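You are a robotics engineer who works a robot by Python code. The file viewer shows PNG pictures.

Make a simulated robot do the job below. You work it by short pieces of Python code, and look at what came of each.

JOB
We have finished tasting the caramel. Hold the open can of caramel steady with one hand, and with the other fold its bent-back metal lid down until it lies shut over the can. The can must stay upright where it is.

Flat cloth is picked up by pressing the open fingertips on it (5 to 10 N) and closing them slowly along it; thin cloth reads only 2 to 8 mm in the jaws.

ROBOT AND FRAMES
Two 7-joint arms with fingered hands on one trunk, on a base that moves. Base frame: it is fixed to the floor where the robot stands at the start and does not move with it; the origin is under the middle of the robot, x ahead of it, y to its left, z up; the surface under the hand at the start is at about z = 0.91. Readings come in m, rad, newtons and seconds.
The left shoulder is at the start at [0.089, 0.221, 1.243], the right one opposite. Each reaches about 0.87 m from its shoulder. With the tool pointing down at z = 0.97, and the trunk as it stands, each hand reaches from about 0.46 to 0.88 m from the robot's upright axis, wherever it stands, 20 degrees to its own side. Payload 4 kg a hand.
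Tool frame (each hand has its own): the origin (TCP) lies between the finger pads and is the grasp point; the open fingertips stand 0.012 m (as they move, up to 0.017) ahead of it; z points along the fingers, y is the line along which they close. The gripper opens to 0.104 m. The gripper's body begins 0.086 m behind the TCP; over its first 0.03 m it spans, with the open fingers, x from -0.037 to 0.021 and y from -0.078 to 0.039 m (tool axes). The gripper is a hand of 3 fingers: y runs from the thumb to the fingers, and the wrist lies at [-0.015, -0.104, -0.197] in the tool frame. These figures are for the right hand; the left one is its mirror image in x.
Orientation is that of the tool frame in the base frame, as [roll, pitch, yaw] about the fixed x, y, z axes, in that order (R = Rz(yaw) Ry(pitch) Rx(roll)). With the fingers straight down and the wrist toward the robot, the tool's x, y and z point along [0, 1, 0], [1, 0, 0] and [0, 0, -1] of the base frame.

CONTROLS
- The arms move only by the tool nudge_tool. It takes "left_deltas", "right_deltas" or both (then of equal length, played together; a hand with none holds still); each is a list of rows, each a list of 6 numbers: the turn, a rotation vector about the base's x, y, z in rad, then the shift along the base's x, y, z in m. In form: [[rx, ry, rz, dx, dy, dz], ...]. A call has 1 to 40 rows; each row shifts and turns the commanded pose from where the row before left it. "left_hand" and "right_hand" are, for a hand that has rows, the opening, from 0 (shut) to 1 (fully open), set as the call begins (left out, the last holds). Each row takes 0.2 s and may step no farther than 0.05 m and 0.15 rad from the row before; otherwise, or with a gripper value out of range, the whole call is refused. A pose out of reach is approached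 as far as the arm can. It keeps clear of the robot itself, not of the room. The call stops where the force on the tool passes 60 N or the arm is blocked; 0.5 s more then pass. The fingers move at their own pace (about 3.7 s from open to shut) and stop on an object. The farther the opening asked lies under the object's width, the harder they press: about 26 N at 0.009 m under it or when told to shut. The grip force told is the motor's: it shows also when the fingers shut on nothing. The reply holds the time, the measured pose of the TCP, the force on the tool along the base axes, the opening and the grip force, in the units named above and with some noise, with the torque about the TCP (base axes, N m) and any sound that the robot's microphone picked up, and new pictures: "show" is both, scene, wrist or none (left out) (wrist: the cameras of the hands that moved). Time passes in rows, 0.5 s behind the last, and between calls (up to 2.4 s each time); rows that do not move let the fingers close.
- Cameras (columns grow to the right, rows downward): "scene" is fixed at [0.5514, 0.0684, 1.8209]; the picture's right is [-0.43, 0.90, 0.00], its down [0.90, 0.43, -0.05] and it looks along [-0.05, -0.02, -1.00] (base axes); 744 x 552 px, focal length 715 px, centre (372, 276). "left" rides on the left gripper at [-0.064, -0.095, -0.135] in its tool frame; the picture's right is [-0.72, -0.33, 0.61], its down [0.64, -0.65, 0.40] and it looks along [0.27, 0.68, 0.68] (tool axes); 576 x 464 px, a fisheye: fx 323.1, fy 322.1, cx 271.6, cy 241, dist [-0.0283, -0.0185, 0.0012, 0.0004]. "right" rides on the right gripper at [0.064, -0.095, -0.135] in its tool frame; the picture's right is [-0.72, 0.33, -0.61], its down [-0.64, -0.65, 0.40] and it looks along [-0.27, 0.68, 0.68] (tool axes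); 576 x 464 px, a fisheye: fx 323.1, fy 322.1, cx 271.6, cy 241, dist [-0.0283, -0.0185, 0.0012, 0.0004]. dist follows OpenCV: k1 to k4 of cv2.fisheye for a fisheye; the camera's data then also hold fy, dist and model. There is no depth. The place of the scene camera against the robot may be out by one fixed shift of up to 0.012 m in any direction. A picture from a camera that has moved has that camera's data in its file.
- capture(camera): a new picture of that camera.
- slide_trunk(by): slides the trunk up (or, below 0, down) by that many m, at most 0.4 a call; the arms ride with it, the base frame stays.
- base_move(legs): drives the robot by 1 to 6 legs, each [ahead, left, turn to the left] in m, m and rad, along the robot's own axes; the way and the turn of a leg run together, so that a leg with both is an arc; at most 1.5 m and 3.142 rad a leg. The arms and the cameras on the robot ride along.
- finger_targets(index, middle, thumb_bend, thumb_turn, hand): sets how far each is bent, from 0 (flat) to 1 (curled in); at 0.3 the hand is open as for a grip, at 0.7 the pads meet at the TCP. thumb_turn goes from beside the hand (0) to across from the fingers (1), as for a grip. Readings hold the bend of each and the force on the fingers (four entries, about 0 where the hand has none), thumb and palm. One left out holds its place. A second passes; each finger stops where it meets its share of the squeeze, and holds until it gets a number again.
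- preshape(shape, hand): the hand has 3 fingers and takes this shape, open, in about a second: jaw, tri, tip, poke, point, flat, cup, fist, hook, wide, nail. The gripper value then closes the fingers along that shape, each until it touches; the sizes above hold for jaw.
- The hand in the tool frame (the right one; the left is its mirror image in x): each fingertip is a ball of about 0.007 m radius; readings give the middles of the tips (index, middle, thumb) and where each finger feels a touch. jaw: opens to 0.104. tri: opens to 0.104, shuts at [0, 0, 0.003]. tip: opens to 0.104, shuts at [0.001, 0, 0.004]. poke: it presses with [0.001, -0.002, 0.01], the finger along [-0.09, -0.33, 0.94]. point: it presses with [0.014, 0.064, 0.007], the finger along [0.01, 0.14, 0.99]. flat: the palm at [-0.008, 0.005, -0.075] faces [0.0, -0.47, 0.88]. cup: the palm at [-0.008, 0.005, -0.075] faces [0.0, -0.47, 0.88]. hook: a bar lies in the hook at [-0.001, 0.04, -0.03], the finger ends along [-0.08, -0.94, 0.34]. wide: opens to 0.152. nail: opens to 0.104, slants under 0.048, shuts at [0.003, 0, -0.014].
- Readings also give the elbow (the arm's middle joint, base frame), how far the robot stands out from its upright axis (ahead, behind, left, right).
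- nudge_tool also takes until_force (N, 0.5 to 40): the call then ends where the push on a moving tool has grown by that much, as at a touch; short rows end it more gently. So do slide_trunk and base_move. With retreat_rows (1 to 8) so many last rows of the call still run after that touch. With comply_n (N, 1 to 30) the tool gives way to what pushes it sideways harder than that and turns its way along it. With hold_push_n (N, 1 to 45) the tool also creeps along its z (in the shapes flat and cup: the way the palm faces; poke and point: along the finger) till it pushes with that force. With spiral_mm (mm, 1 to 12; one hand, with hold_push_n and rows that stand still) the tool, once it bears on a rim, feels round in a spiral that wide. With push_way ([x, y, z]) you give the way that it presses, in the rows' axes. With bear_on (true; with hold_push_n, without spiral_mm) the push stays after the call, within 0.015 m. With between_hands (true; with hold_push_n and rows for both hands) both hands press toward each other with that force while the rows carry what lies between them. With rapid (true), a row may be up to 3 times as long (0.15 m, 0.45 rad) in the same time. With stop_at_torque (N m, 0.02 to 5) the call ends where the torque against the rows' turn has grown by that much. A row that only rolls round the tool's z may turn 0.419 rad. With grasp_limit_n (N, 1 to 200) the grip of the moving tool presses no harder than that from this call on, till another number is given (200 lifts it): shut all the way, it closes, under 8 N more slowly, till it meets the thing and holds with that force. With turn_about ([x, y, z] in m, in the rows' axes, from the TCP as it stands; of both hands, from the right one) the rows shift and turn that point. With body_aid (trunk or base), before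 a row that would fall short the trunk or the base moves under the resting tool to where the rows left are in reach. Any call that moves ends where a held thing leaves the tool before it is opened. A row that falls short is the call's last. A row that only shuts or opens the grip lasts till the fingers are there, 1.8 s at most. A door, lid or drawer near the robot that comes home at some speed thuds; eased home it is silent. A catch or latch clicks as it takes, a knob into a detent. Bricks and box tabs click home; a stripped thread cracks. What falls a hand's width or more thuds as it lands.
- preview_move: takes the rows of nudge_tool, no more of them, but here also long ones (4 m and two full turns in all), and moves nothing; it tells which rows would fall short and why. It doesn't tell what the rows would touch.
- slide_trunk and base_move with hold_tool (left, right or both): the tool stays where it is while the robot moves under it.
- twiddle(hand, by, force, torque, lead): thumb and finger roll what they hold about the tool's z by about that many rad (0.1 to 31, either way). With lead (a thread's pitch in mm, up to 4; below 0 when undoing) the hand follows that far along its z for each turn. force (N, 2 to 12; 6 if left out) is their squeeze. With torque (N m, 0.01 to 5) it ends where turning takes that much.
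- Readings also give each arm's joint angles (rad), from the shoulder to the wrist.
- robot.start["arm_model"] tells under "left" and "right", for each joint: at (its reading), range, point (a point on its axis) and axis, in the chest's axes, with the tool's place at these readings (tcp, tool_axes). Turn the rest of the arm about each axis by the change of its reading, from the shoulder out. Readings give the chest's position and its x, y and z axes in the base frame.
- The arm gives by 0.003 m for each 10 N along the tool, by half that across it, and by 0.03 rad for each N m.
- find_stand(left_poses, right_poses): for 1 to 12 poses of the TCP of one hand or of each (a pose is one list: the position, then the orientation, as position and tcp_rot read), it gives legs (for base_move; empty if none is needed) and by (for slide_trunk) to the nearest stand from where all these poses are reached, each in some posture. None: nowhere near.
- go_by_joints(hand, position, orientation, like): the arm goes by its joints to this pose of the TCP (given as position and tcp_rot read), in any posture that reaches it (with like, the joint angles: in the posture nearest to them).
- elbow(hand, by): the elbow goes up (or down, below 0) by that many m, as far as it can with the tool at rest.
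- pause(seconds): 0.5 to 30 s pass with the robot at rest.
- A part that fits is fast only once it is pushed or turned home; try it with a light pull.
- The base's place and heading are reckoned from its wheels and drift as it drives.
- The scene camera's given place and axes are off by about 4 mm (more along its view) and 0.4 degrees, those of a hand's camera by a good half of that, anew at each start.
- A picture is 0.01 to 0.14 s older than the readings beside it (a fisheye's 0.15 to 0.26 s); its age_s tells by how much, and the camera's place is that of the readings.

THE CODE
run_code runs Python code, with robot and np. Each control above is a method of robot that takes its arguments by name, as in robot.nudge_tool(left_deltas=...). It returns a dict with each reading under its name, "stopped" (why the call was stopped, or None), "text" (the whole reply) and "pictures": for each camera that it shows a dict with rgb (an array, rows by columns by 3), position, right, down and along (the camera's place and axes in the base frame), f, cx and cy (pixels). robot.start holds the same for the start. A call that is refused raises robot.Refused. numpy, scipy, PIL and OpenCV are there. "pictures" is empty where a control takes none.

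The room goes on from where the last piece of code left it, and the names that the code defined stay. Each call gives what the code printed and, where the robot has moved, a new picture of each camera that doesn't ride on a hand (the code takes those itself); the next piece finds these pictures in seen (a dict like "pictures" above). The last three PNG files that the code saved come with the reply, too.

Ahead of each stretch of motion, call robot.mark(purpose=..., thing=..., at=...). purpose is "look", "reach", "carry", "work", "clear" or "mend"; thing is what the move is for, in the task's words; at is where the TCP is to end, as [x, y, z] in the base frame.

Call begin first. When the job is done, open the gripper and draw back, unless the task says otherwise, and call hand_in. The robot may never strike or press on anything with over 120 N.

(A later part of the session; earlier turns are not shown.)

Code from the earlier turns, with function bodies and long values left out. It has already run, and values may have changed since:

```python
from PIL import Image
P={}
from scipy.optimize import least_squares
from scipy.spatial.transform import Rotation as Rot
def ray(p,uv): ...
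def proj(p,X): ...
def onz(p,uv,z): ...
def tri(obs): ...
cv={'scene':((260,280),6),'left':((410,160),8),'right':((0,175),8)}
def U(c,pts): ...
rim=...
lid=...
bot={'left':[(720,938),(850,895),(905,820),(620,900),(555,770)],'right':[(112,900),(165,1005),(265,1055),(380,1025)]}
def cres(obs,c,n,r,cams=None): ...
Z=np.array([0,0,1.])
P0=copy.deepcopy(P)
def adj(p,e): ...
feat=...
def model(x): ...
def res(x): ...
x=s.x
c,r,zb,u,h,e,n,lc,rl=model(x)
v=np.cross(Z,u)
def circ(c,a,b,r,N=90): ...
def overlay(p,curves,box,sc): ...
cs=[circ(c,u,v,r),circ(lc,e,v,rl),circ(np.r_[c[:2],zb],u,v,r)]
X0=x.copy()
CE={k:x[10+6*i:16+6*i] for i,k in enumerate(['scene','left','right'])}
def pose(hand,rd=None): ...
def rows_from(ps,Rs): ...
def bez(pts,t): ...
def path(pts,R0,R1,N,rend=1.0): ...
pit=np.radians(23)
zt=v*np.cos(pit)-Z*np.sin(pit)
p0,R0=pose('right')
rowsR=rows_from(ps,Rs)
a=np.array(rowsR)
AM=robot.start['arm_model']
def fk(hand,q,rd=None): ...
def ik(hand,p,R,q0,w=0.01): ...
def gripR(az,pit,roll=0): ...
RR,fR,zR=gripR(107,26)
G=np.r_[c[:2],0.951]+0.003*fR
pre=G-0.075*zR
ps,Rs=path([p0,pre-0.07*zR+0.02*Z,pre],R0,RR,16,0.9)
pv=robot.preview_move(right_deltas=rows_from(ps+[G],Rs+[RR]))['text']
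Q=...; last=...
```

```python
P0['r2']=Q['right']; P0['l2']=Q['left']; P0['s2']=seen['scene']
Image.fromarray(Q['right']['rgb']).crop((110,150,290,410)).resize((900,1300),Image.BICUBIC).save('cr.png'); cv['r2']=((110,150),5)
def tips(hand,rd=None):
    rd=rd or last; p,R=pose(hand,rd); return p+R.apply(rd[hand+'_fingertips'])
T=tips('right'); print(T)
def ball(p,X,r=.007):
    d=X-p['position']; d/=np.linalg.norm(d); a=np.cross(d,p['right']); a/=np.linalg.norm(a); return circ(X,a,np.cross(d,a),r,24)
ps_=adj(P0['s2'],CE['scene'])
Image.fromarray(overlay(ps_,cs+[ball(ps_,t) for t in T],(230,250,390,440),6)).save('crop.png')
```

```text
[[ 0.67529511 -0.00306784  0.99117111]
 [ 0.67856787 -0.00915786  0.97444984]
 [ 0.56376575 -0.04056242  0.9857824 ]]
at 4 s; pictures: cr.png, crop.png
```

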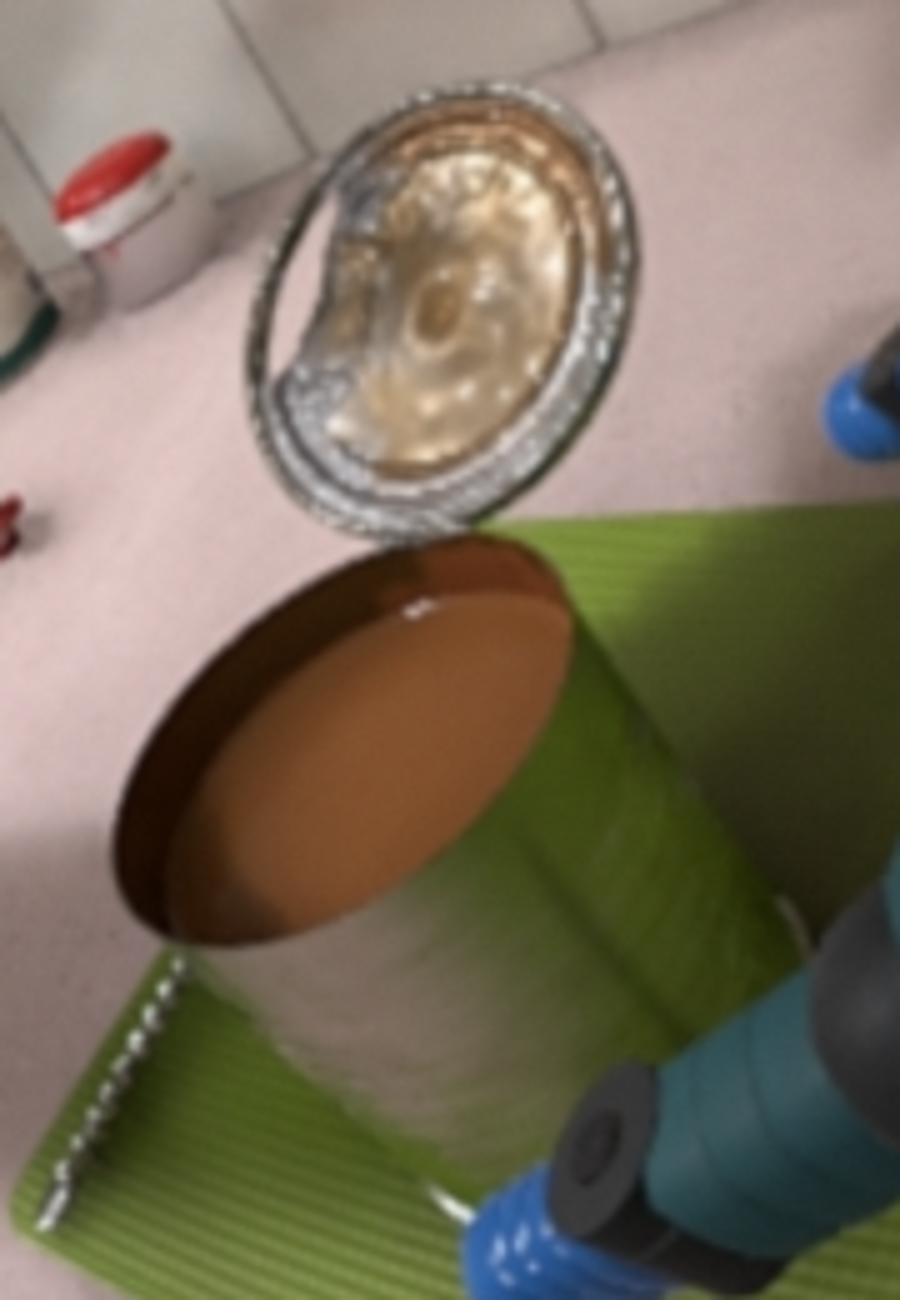

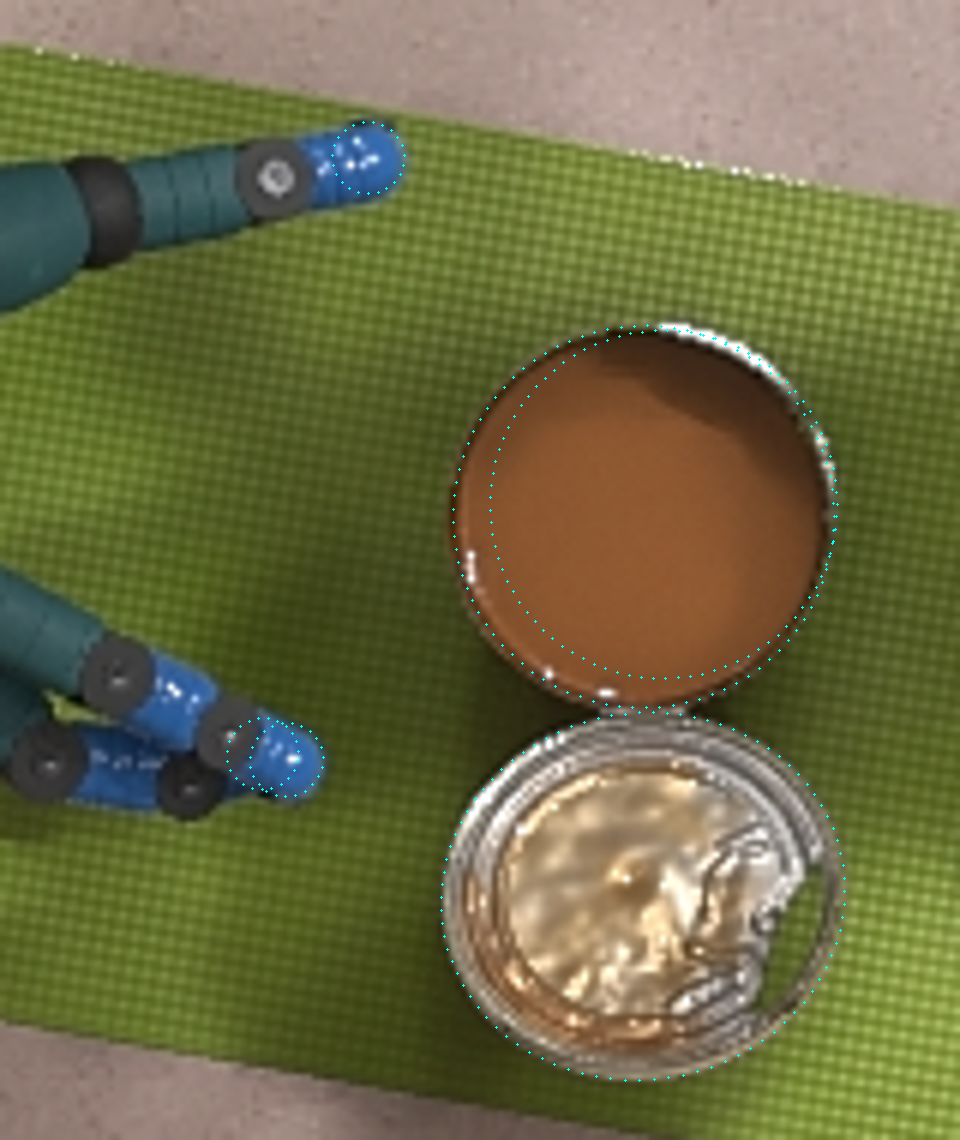

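```python
rim['r2']=[(112,860),(140,765),(210,668),(300,590),(470,533),(545,562),(574,625),(545,725),(480,815),(380,897),(230,947),(145,925)]
lid['r2']=[(247,355),(275,240),(350,140),(485,82),(580,125),(637,250),(610,370),(535,475),(330,522),(268,450)]
bot['r2']=[(432,1195),(465,1222),(788,902),(808,945)]
feat[0]['r2']=(438,310)
def adjc(p,e):   # error in the camera's own axes
    B=np.stack([p['right'],p['down'],p['along']],1); return adj(p,np.r_[B@e[:3],B@e[3:]])
def res2(x):
    P['scene']=adj(P0['scene'],x[10:16]); P['left']=adjc(P0['left'],x[16:22]); P['right']=adjc(P0['right'],x[22:28]); P['r2']=adjc(P0['r2'],x[22:28])
    c,r,zb,u,h,e,n,lc,rl=model(x)
    o=[cres(rim,c,Z,r)/.0006,cres(lid,lc,n,rl)/.0008,cres(bot,np.array([c[0],c[1],zb]),Z,r+.001)/.001]
    for f_ in feat:
        X,e_=tri([(P[k],U(k,v)) for k,v in f_.items()])
        o.append(np.concatenate([proj(P[k],X)[0]-U(k,v) for k,v in f_.items()])/.8)
    o.append((proj(P['scene'],T[[0,2]])-(np.array([(288,760),(369,159)])/6+(230,250))).ravel()/.6)
    o.append((proj(P['r2'],T[:2])-(np.array([(568,466),(601,499)])/2)).ravel()/1.5)
    o.append((proj(P['left'],T[[0,2]])-(np.array([(971,347),(1115,422)])/2)).ravel()/1.5)
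    o+= [x[10:13]/.008,x[13:16]/.005,x[16:19]/.002,x[19:22]/.004,x[22:25]/.002,x[25:28]/.004,[(zb-.913)/.004,x[9]/.003]]
    return np.concatenate(o)
s=least_squares(res2,np.r_[X0[:16],np.zeros(12)],x_scale=.01,loss='soft_l1'); x=s.x; res2(x)
np.set_printoptions(suppress=True)
print(x[:10].round(4),np.degrees(x[5:7]));print(x[10:].reshape(3,6).round(4)); print(s.fun.round(1))
print(np.sqrt(np.diag(np.linalg.inv(s.jac.T@s.jac)))[:10].round(4))
X1=x.copy(); c,r,zb,u,h,e,n,lc,rl=model(x); v=np.cross(Z,u)
cs=[circ(c,u,v,r),circ(lc,e,v,rl),circ(np.r_[c[:2],zb],u,v,r)]
def cal(k,p): return adj(p,X1[10:16]) if k=='scene' else adjc(p,X1[16:22] if k=='left' else X1[22:28])
def cap(k): return cal(k,robot.capture(camera=k)['pictures'][k])
Image.fromarray(overlay(P['r2'],cs,(110,150,290,410),4)).save('ov.png')
```

```text
[ 0.6037  0.0385  0.991   0.0369  0.9129  0.4672  0.6141  0.0381  0.0396
 -0.0011] [26.77060221 35.18791175]
[[ 0.0095 -0.0024  0.0021 -0.0028 -0.0023 -0.0005]
 [ 0.0033  0.0008  0.001  -0.0014  0.0002  0.0035]
 [-0.0012 -0.0029 -0.0005  0.0007  0.0014 -0.002 ]]
[ 0.   0.2  1.  -0.2  0.8 -0.9 -0.5 -1.3  1.1  0.  -0.2 -0.4  1.8 -1.2
 -0.4  0.9  0.3 -0.1 -0.6  0.2  0.4 -0.4 -0.3 -0.2  0.8 -1.7 -2.1  0.4
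  0.8 -0.3  0.2 -0.3 -0.1  0.1 -0.3  0.3  0.6 -0.9 -1.2  0.6  0.7 -1.4
 -1.   0.5 -0.4  1.   1.   0.5  0.5  1.1  1.3 -0.1 -0.2 -1.5  0.2 -0.7
  0.2 -1.1 -0.5  0.6  0.1  0.8  0.5 -0.4 -2.   0.3  0.4  0.1 -0.7 -1.3
  0.2 -0.3 -0.4  1.   0.1  0.2  0.6 -0.1 -0.4  0.4  0.3  0.6 -0.   1.
 -0.1  0.4 -0.3  0.5 -0.3  0.1  0.3 -1.5 -0.8 -1.   0.5 -0.3 -0.1 -0.1
 -0.1  0.  -0.9 -0.6 -0.9  0.5 -0.8  0.   0.4 -0.  -0.7  1.2 -0.3  0.3
 -0.6 -0.5 -0.1  1.7  0.4  0.5 -0.4  0.1  0.9 -0.6 -1.4 -0.3  0.2  0.3
 -0.5 -0.  -0.4]
[0.0006 0.0006 0.0009 0.0002 0.002  0.0052 0.0148 0.0002 0.0006 0.0009]
at 4 s; pictures: ov.png
```

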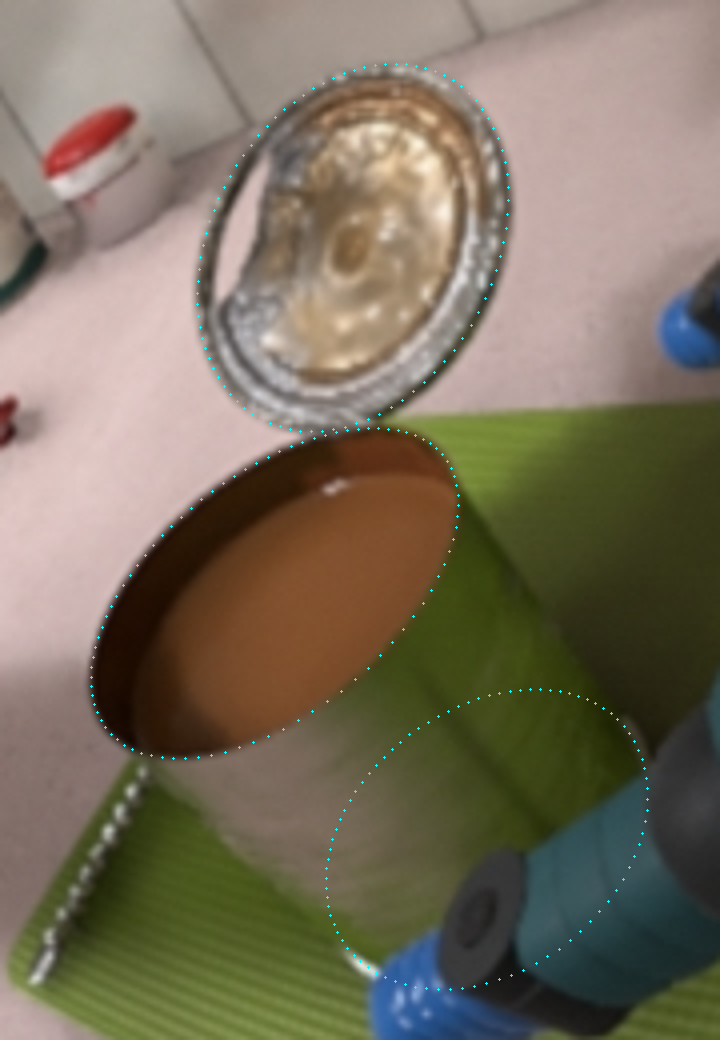

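```python
G=np.r_[c[:2],0.951]+0.001*fR
p0,R0=pose('right')
ps,Rs=path([p0,(p0+G)/2-0.008*Z,G],R0,R0,7)
robot.mark(purpose='reach',thing='open can of caramel',at=[float(a) for a in G])
last=robot.nudge_tool(right_deltas=rows_from(ps,Rs))
def brief(hand,rd=None):
    rd=rd or last
    print('stopped:',rd['stopped'],'t',rd['time_s']); print('\n'.join(l for l in rd['text'].split('\n') if l.startswith(hand) or 'sound' in l or 'heard' in l))
brief('right')
if last['stopped'] is None and np.linalg.norm(pose('right')[0]-G)<0.004:
    last=robot.nudge_tool(right_deltas=[[0]*6]*8,right_hand=0.0,grasp_limit_n=15)
    print(last['text'])
for k in ['left','right']: Image.fromarray(overlay(cap(k),cs,(0,0,576,464),2)).save(k+'.png')
```

```text
stopped: None t 6.1
right_position: [0.6013, 0.041, 0.9497]
right_tcp_rot: [-3.136, -1.119, 1.861]
right_wrist_force: [-0.3, 0.0, -0.7]
right_wrist_torque: [-0.06, -0.05, 0.0]
right_opening: 0.1037
right_gripper_force: 0.1
right_shape: jaw
right_bend: [0.3, 0.3, 0.3, 0.97]
right_finger forces: [0.1, 0.0, 0.1, 0.0, 0.0, 0.0]
right_fingertips: [[0.0065, 0.058, 0.0026], [-0.0115, 0.0594, 0.0038], [-0.0001, -0.0596, 0.002]]
right_joint angles: [0.66, 0.567, -0.717, 1.454, -1.461, 0.613, -2.763]
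right_elbow: [0.2924, -0.3537, 1.0297]
right joints allow a turn about the tool's z of: [2.269, 0.0]
time_s: 9.0
left_position: [0.5672, 0.2318, 1.2359]
left_tcp_rot: [-3.14, 0.0, 1.57]
left_wrist_force: [-1.0, -0.4, 0.2]
left_mean force: [-0.06, 0.02, 0.0]
left_wrist_torque: [0.0, 0.03, -0.02]
left_opening: 0.1038
left_gripper_force: 0.2
left_shape: jaw
left_bend: [0.3, 0.3, 0.3, 0.97]
left_finger forces: [0.0, 0.1, 0.0, 0.0, 0.0, 0.1]
left_fingertips: [[-0.0054, 0.0581, 0.0025], [0.0115, 0.0582, 0.0042], [-0.0004, -0.0589, 0.0014]]
left_joint angles: [1.182, 1.157, -0.469, 1.915, 1.225, -1.761, 0.834]
left_elbow: [0.3058, 0.4599, 1.2576]
right_position: [0.6009, 0.0407, 0.9494]
right_tcp_rot: [-3.136, -1.119, 1.861]
right_wrist_force: [-1.1, -0.5, -0.6]
right_mean force: [-0.46, -0.04, -0.01]
right_wrist_torque: [-0.02, 0.03, -0.03]
right_opening: 0.0669
right_gripper_force: 15.6
right_shape: jaw
right_bend: [0.44, 0.43, 0.45, 0.99]
right_finger forces: [9.3, 5.0, 0.1, 0.0, 15.1, 0.1]
right_fingertips: [[0.0066, 0.041, 0.0041], [-0.0117, 0.042, 0.0048], [0.0, -0.0407, 0.0026]]
right_touch: [[0.0057, 0.0377, 0.0039], [-0.0114, 0.0366, 0.0035], [0.0, -0.0362, 0.0036]]
right_joint angles: [0.658, 0.567, -0.717, 1.454, -1.461, 0.613, -2.763]
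right_elbow: [0.2947, -0.3524, 1.0326]
right joints allow a turn about the tool's z of: [2.269, 0.0]
trunk travel left (down, up): [-0.645, 0.295]
robot x, y, heading: [0.0048, -0.0002, -0.0]
stands out: [0.682, 0.344, 0.541, 0.436]
chest position: [0.0034, 0.0009, 1.2298]
chest axes: [[1.0, 0.0, -0.0027], [0.0, 1.0, -0.0005], [0.0027, 0.0005, 1.0]]
at 9 s; pictures: scene, left.png, right.png
```

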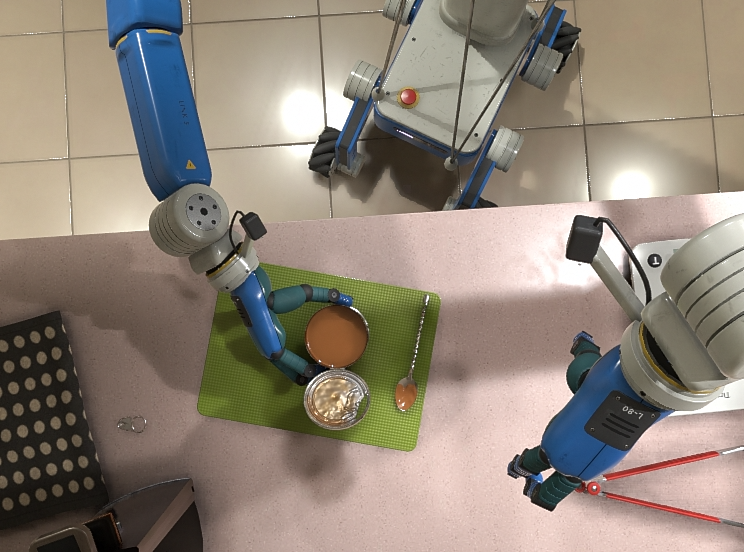

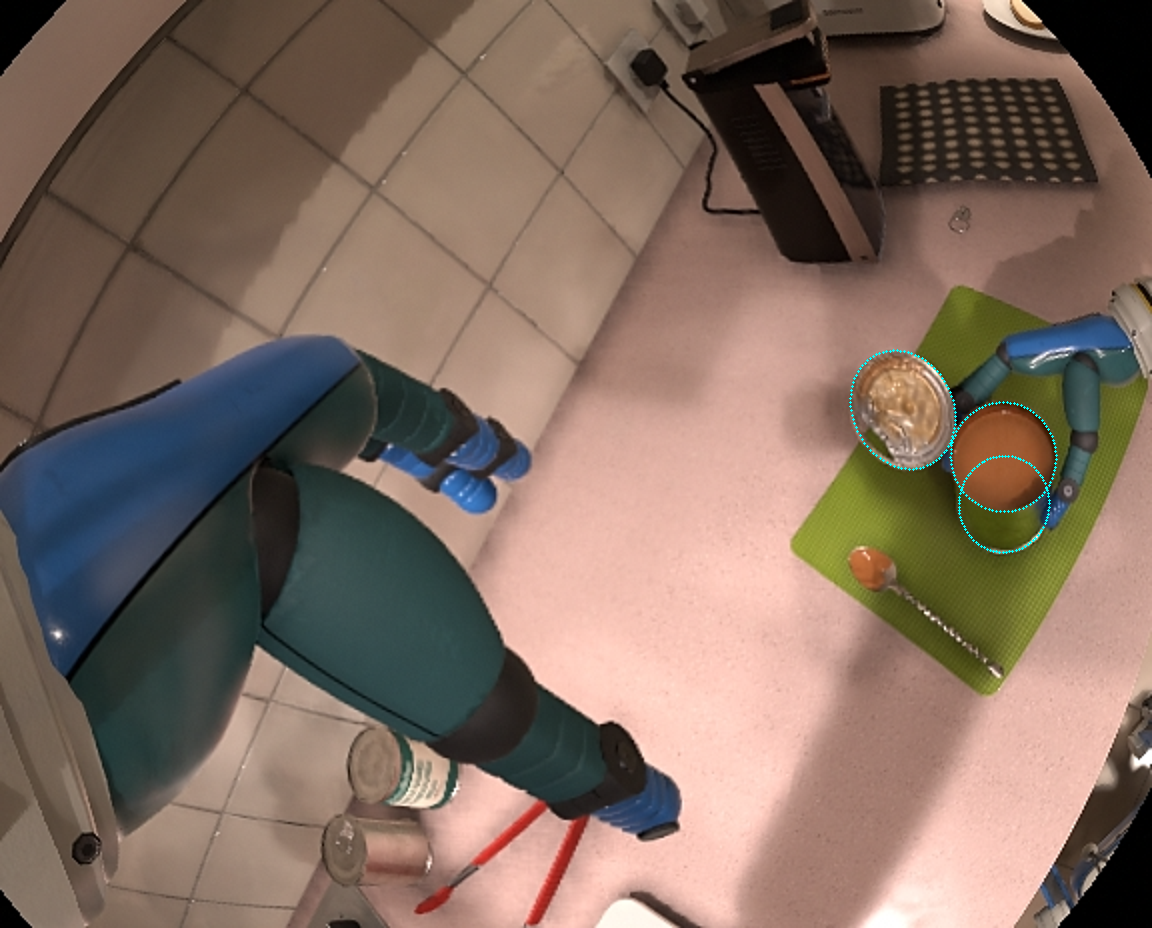

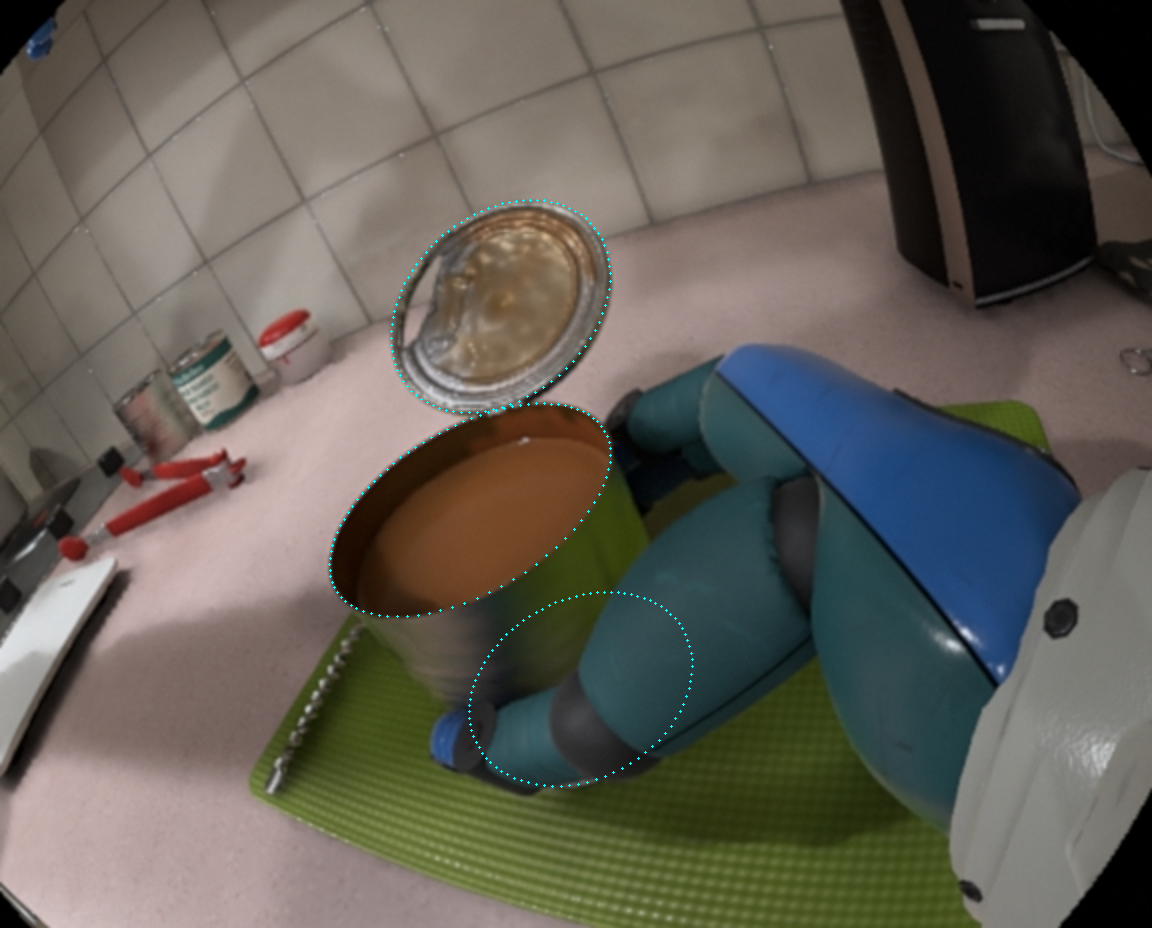

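```python
robot.mark(purpose='reach',thing='bent-back metal lid',at=[0.665,0.075,1.03])
last=robot.preshape(shape='hook',hand='left'); brief('left')
T=tips('left')
pl=cap('left'); Image.fromarray(overlay(pl,[ball(pl,t) for t in T],(0,100,400,464),3)).save('left.png')
pl=cap('scene'); Image.fromarray(overlay(pl,[ball(pl,t) for t in T],(460,300,700,540),4)).save('crop.png')
```

```text
stopped: None t 10.6
left_position: [0.5672, 0.2318, 1.2359]
left_tcp_rot: [-3.14, 0.0, 1.57]
left_wrist_force: [-0.5, 0.0, -1.2]
left_wrist_torque: [0.0, 0.0, 0.02]
left_opening: 0.0398
left_gripper_force: 0.0
left_shape: hook
left_bend: [0.56, 0.48, 0.78, 0.14]
left_finger forces: [0.1, 0.0, 0.1, 0.0, 0.1, 0.0]
left_fingertips: [[-0.0085, 0.0348, -0.0149], [0.0095, 0.0405, -0.0083], [-0.0492, 0.0492, -0.0426]]
left_joint angles: [1.182, 1.157, -0.469, 1.915, 1.225, -1.761, 0.834]
left_elbow: [0.3058, 0.4599, 1.2576]
at 11 s; pictures: scene, left.png, crop.png
```

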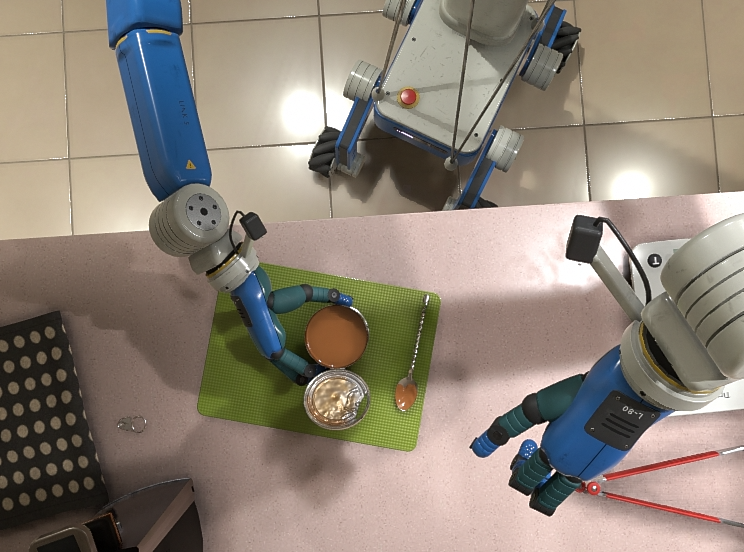

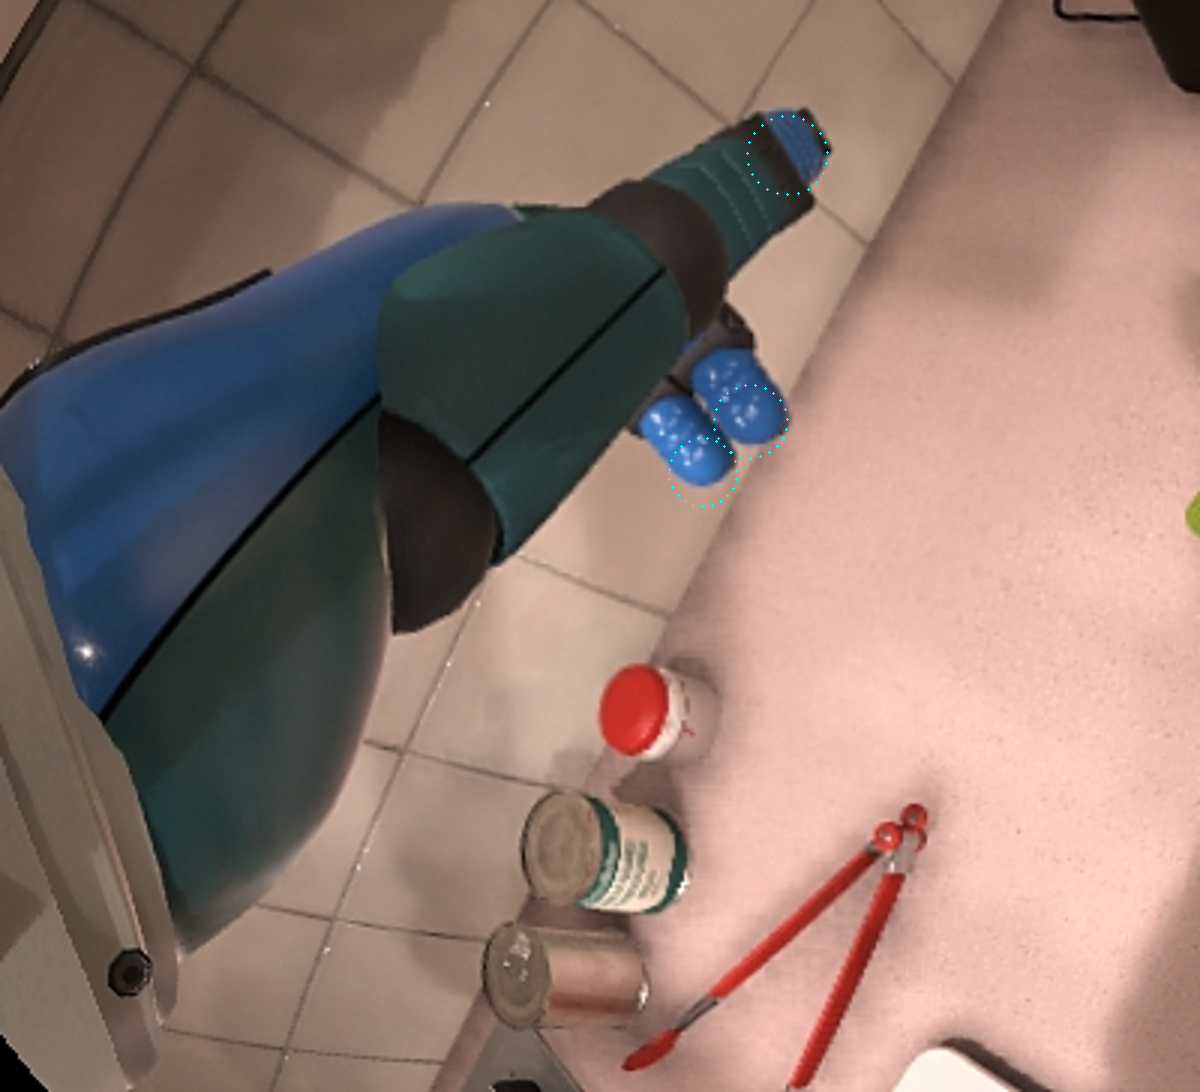

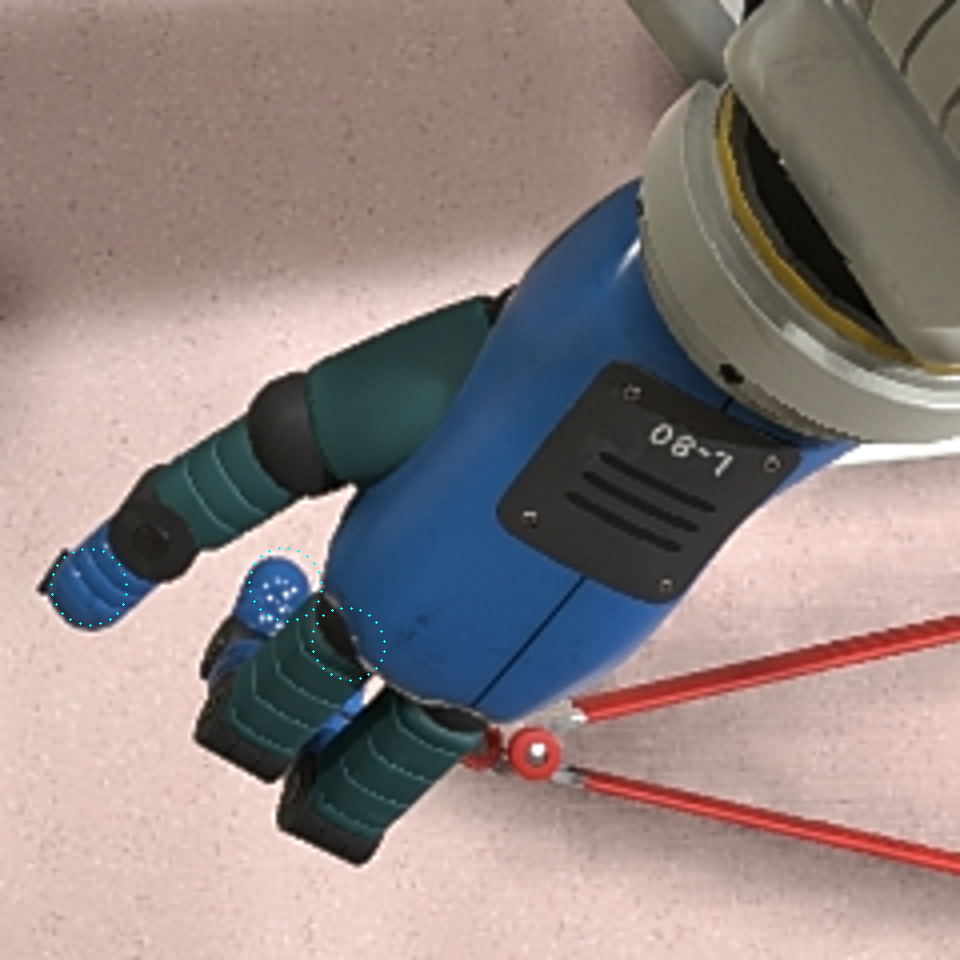

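```python
rd=robot.capture(camera='scene'); print(rd.get('left_fingertips'),rd.get('left_position'))
FT=np.array(rd.get('left_fingertips',last['left_fingertips'])); mid=FT[:2].mean(0)
def RL(yaw,roll,pitch):
    R=Rot.from_euler('z',yaw,degrees=True)*Rot.from_euler('x',-roll,degrees=True)*Rot.from_matrix([[0,1,0],[1,0,0],[0,0,-1]])
    return Rot.from_rotvec(-v*np.radians(pitch))*R
def em(th):
    t=np.radians(th); return u*np.cos(t)+Z*np.sin(t), u*np.sin(t)-Z*np.cos(t)
YAW,ROLL=14,6
def foldpose(th,gap=0.0):
    R=RL(YAW,ROLL,np.interp(th,[35,180],[0,18])); E,M=em(th)
    rho=np.interp(th,[35,100,180],[0.066,0.063,0.064])
    off=R.apply(FT[:2]-mid)@M
    pm=h+rho*E+(0.009+gap-off.min())*M-0.002*v
    return pm-R.apply(mid),R
def seg(a,b,ra,rb,n=6): return [(np.array(a)*(1-t)+np.array(b)*t,ra*(1-t)+rb*t) for t in np.linspace(0,1,n)]
Lf=seg(FT[0],(-.01,.048,-.019),.007,.0075)+seg((-.01,.048,-.019),(-.012,.058,-.042),.0075,.009)+seg((-.012,.058,-.042),(-.012,.026,-.068),.009,.01)\
  +seg(FT[1],(.01,.054,-.013),.007,.0075)+seg((.01,.054,-.013),(.01,.065,-.04),.0075,.009)+seg((.01,.065,-.04),(.01,.03,-.068),.009,.01)
Lt=seg(FT[2],(-.02,-.02,-.1),.008,.018,10)
def body(sg): return seg((-.005*sg,.012,-.085),(-.01*sg,-.05,-.125),.026,.03)+seg((-.015*sg,-.06,-.14),(-.015*sg,-.104,-.197),.038,.055)+seg((.069*sg,-.107,-.147),(.01*sg,-.075,-.15),.028,.014)
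Lb=body(-1); Rb=body(1)+seg((0,-.041,.003),(.005,-.03,-.095),.008,.018,10)+seg((.0066,.041,.004),(.01,.046,-.033),.007,.009)+seg((.01,.046,-.033),(.012,.026,-.068),.009,.01)
def W(S,p,R): return np.array([p+R.apply(a) for a,_ in S]),np.array([b for _,b in S])
def dlid(S,p,R,th):
    X,rr=W(S,p,R); E,M=em(th); d=X-(h+0.0396*E); a=d@M; rad=np.linalg.norm(d-np.outer(a,M),axis=1)
    return (np.hypot(np.maximum(rad-rl,0),np.maximum(abs(a)-.002,0))-rr).min()
def dright(p,R):
    X,a=W(Lf+Lt+Lb,p,R); Y,b=W(Rb,*pose('right')); D=np.linalg.norm(X[:,None]-Y[None],axis=2)-a[:,None]-b[None]; return D.min().round(3),np.unravel_index(D.argmin(),D.shape)
pS,RS=foldpose(35,0.008); p0,R0=pose('left')
psA,RsA=path([p0,pS+0.04*u+0.13*Z+0.02*v,pS+0.045*u+0.005*Z,pS],R0,RS,16,0.8)
for a_,b_ in zip(psA,RsA): print(a_.round(3),dlid(Lf,a_,b_,35).round(3),dlid(Lt+Lb,a_,b_,35).round(3),dright(a_,b_)[0])
ths=np.linspace(35,180,12); F=[foldpose(t) for t in ths]
for t,(a_,b_) in zip(ths,F): print(round(t),a_.round(3),dlid(Lf[:1],a_,b_,t).round(4),dlid(Lf[18:19],a_,b_,t).round(4),dlid(Lf,a_,b_,t).round(4),dlid(Lt+Lb,a_,b_,t).round(3),dright(a_,b_))
print(robot.preview_move(left_deltas=rows_from(psA+[f[0] for f in F],RsA+[f[1] for f in F]))['text'])
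```

```text
None None
[0.567 0.232 1.236] 0.253 0.259 0.313
[0.571 0.228 1.232] 0.247 0.253 0.309
[0.582 0.217 1.222] 0.232 0.239 0.299
[0.598 0.2   1.206] 0.208 0.217 0.282
[0.616 0.182 1.184] 0.178 0.191 0.253
[0.635 0.162 1.159] 0.146 0.163 0.223
[0.651 0.144 1.132] 0.115 0.135 0.193
[0.665 0.127 1.104] 0.085 0.109 0.166
[0.675 0.114 1.078] 0.059 0.087 0.141
[0.68  0.103 1.054] 0.038 0.069 0.121
[0.682 0.094 1.034] 0.023 0.054 0.104
[0.68  0.088 1.018] 0.014 0.041 0.09
[0.676 0.083 1.008] 0.011 0.031 0.079
[0.671 0.079 1.002] 0.011 0.024 0.07
[0.666 0.076 0.999] 0.01 0.021 0.064
[0.663 0.074 0.998] 0.009 0.019 0.06
[0.661 0.073 0.997] 0.008 0.019 0.059
35 [0.657 0.071 1.004] -0.0 0.0123 -0.0 0.024 (np.float64(0.059), (np.int64(0), np.int64(33)))
48 [0.651 0.068 1.016] -0.0 0.0126 -0.0 0.025 (np.float64(0.063), (np.int64(0), np.int64(33)))
61 [0.642 0.063 1.026] 0.0 0.0124 0.0 0.027 (np.float64(0.064), (np.int64(58), np.int64(12)))
75 [0.63  0.057 1.033] 0.0 0.0117 0.0 0.029 (np.float64(0.062), (np.int64(58), np.int64(12)))
88 [0.618 0.051 1.037] 0.0 0.0105 0.0 0.031 (np.float64(0.059), (np.int64(58), np.int64(12)))
101 [0.604 0.044 1.038] 0.0 0.009 0.0 0.033 (np.float64(0.056), (np.int64(58), np.int64(12)))
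114 [0.591 0.037 1.035] -0.0 0.007 -0.0 0.035 (np.float64(0.054), (np.int64(58), np.int64(12)))
127 [0.578 0.031 1.029] -0.0 0.0048 -0.0 0.037 (np.float64(0.052), (np.int64(58), np.int64(12)))
140 [0.567 0.025 1.019] 0.0 0.0023 0.0 0.038 (np.float64(0.049), (np.int64(43), np.int64(12)))
154 [0.558 0.021 1.006] 0.0002 0.0 0.0 0.038 (np.float64(0.039), (np.int64(43), np.int64(12)))
167 [0.552 0.018 0.993] 0.0027 0.0 0.0 0.04 (np.float64(0.032), (np.int64(0), np.int64(23)))
180 [0.549 0.016 0.979] 0.0051 0.0 0.0 0.041 (np.float64(0.02), (np.int64(0), np.int64(23)))
every row is in reach
left fingertips at the last pose, as now bent (base frame): [[0.577, 0.014, 1.006], [0.581, 0.034, 1.001], [0.591, -0.024, 1.039]]
at 11 s; pictures: scene
```

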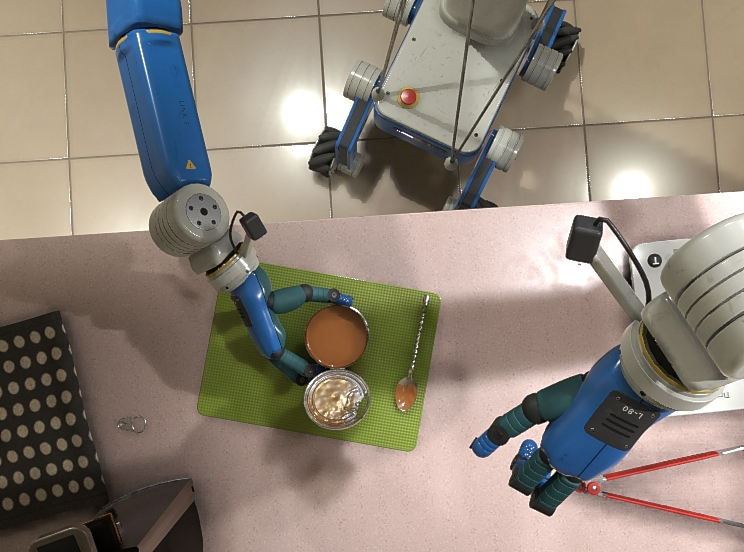

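```python
psA,RsA=path([p0,pS+0.045*u+0.13*Z+0.02*v,pS+0.052*u+0.002*Z,pS],R0,RS,17,0.8)
robot.mark(purpose='reach',thing='bent-back metal lid',at=[float(a) for a in pS])
last=robot.nudge_tool(left_deltas=rows_from(psA,RsA)); print(last['text']); print(pS)
def look(th=None):
    T=tips('left'); cur=[cs[0]]
    if th is not None:
        E,M=em(th); cur.append(circ(h+0.0396*E,E,v,rl))
    pl=cap('right'); Image.fromarray(overlay(pl,cur+[ball(pl,t) for t in T],(80,20,400,340),3)).save('right.png')
    pl=cap('left'); Image.fromarray(overlay(pl,cur+[ball(pl,t) for t in T],(0,0,576,464),2)).save('left.png')
look(35)
```

```text
time_s: 15.0
left_position: [0.6593, 0.0723, 0.9993]
left_tcp_rot: [-3.138, 0.101, 1.812]
left_wrist_force: [-0.9, 0.4, 0.1]
left_wrist_torque: [0.02, 0.01, 0.02]
left_opening: 0.0398
left_gripper_force: 0.0
left_shape: hook
left_bend: [0.59, 0.53, 0.77, 0.13]
left_finger forces: [0.0, 0.0, 0.1, 0.0, 0.0, 0.0]
left_fingertips: [[-0.0081, 0.0327, -0.0173], [0.0094, 0.0365, -0.0103], [-0.0494, 0.0473, -0.0415]]
left_joint angles: [1.061, 0.635, -0.88, 1.635, 0.634, -1.513, 1.283]
left_elbow: [0.3682, 0.3429, 1.1371]
right_position: [0.601, 0.0406, 0.9496]
right_tcp_rot: [-3.138, -1.12, 1.863]
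right_wrist_force: [1.2, -0.2, 0.3]
right_wrist_torque: [0.05, -0.05, 0.03]
right_opening: 0.0679
right_gripper_force: 15.4
right_shape: jaw
right_bend: [0.44, 0.43, 0.45, 0.99]
right_finger forces: [9.3, 5.2, 0.0, 0.0, 14.1, 0.1]
right_fingertips: [[0.0066, 0.041, 0.0041], [-0.0117, 0.042, 0.0048], [0.0, -0.0407, 0.0026]]
right_touch: [[0.0054, 0.0362, 0.0039], [-0.0108, 0.0375, 0.0038], [0.0002, -0.0356, 0.0031]]
right_joint angles: [0.658, 0.567, -0.717, 1.457, -1.463, 0.611, -2.763]
right_elbow: [0.2947, -0.3524, 1.0326]
left joints allow a turn about the tool's z of: [2.443, -1.745]
trunk travel left (down, up): [-0.645, 0.295]
robot x, y, heading: [0.0048, -0.0002, -0.0]
stands out: [0.734, 0.344, 0.417, 0.437]
chest position: [0.0034, -0.0009, 1.2309]
chest axes: [[1.0, 0.0, -0.0032], [0.0, 1.0, 0.0003], [0.0032, -0.0003, 1.0]]
[0.66147947 0.0729202  0.99733337]
at 15 s; pictures: scene, right.png, left.png
```

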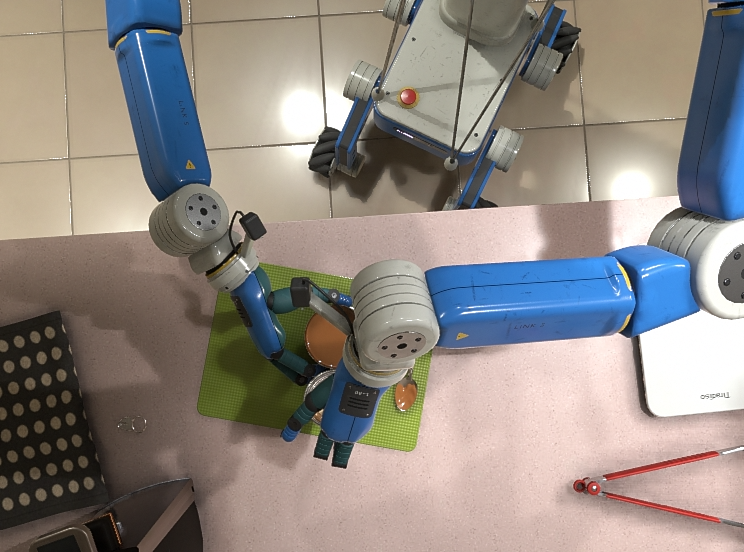

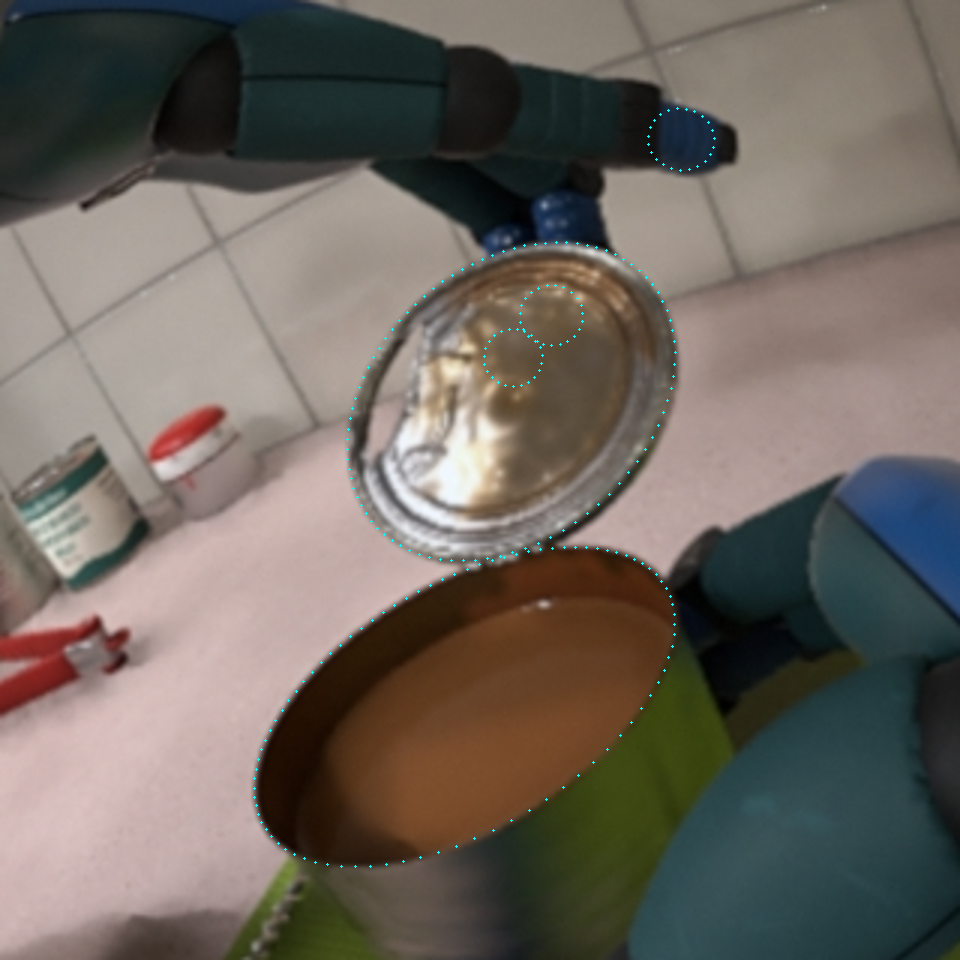

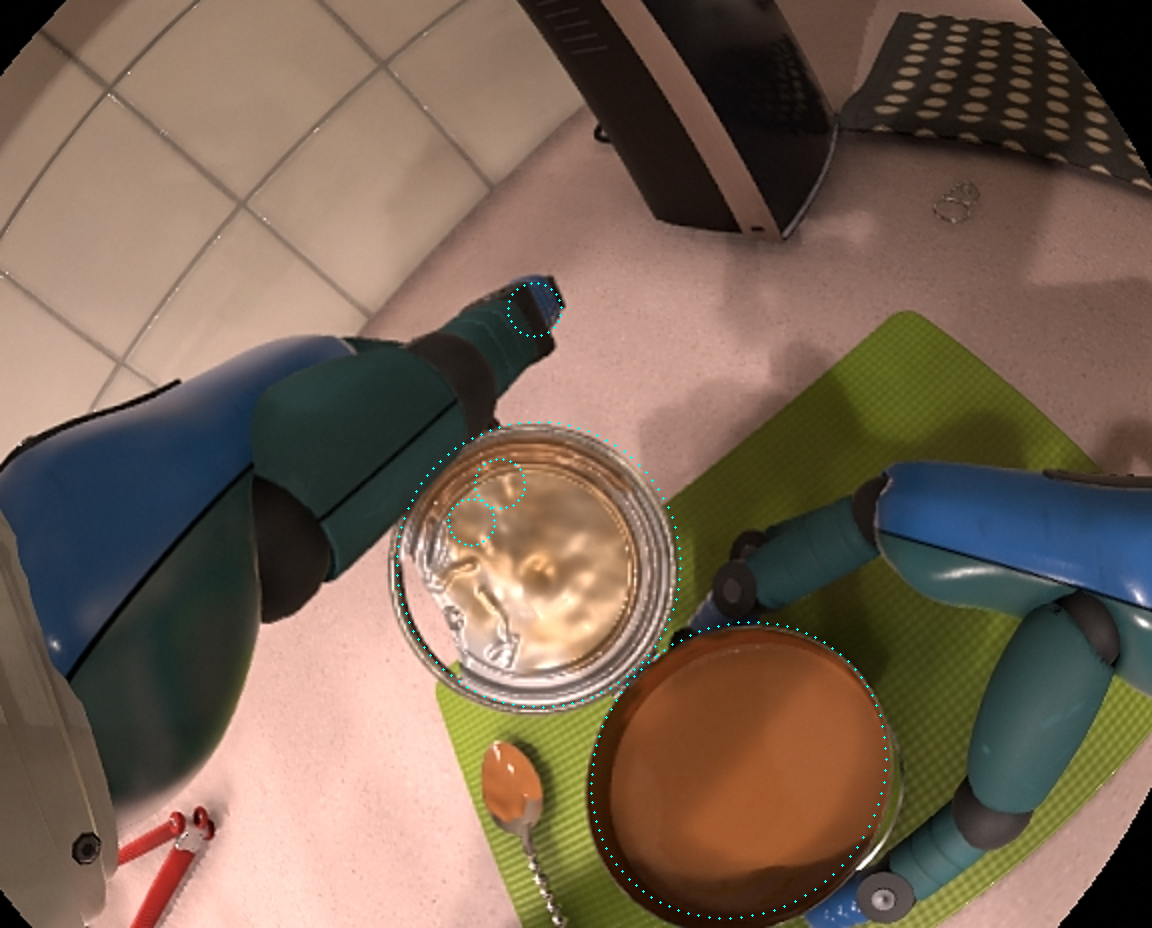

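```python
FT=np.array(last['left_fingertips']); mid=FT[:2].mean(0)
p0,R0=pose('left')
ths=np.arange(35,116,4.); F=[foldpose(t) for t in ths]
print((F[0][0]-p0).round(4))
robot.mark(purpose='work',thing='bent-back metal lid',at=[float(a) for a in foldpose(180)[0]])
last=robot.nudge_tool(left_deltas=rows_from([p0]+[f[0] for f in F],[R0]+[f[1] for f in F]),until_force=10)
print(last['text']); print(F[-1][0]); look(115)
```

```text
[ 0.0009 -0.0012  0.0028]
time_s: 19.6
left_position: [0.5925, 0.0355, 1.0323]
left_tcp_rot: [2.969, 0.071, 1.808]
left_wrist_force: [0.8, 0.2, 0.0]
left_wrist_torque: [0.01, -0.01, -0.02]
left_opening: 0.0398
left_gripper_force: 0.0
left_shape: hook
left_bend: [0.59, 0.53, 0.77, 0.13]
left_finger forces: [0.2, 0.0, 0.1, 0.0, 0.1, 0.1]
left_fingertips: [[-0.0081, 0.0327, -0.0173], [0.0094, 0.0365, -0.0103], [-0.0494, 0.0473, -0.0415]]
left_joint angles: [1.08, 0.618, -0.963, 1.943, 0.457, -1.745, 1.489]
left_elbow: [0.3701, 0.3345, 1.1347]
right_position: [0.6009, 0.0406, 0.9496]
right_tcp_rot: [-3.138, -1.12, 1.863]
right_wrist_force: [0.1, -0.2, -0.1]
right_wrist_torque: [0.0, -0.02, -0.02]
right_opening: 0.0674
right_gripper_force: 14.7
right_shape: jaw
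right_bend: [0.44, 0.43, 0.45, 0.99]
right_finger forces: [9.4, 5.1, 0.1, 0.1, 14.3, 0.0]
right_fingertips: [[0.0066, 0.041, 0.0041], [-0.0117, 0.042, 0.0048], [0.0, -0.0407, 0.0026]]
right_touch: [[0.0057, 0.0371, 0.0042], [-0.0111, 0.0364, 0.0043], [-0.0003, -0.0367, 0.0032]]
right_joint angles: [0.658, 0.567, -0.717, 1.456, -1.463, 0.611, -2.763]
right_elbow: [0.2909, -0.3535, 1.0282]
left joints allow a turn about the tool's z of: [4.189, -1.571]
trunk travel left (down, up): [-0.645, 0.295]
robot x, y, heading: [0.0048, -0.0002, -0.0]
stands out: [0.682, 0.344, 0.401, 0.437]
chest position: [0.0032, -0.001, 1.231]
chest axes: [[1.0, 0.0, -0.003], [0.0, 1.0, 0.0004], [0.003, -0.0004, 1.0]]
[0.59237298 0.0368872  1.03266533]
at 20 s; pictures: scene, right.png, left.png
```

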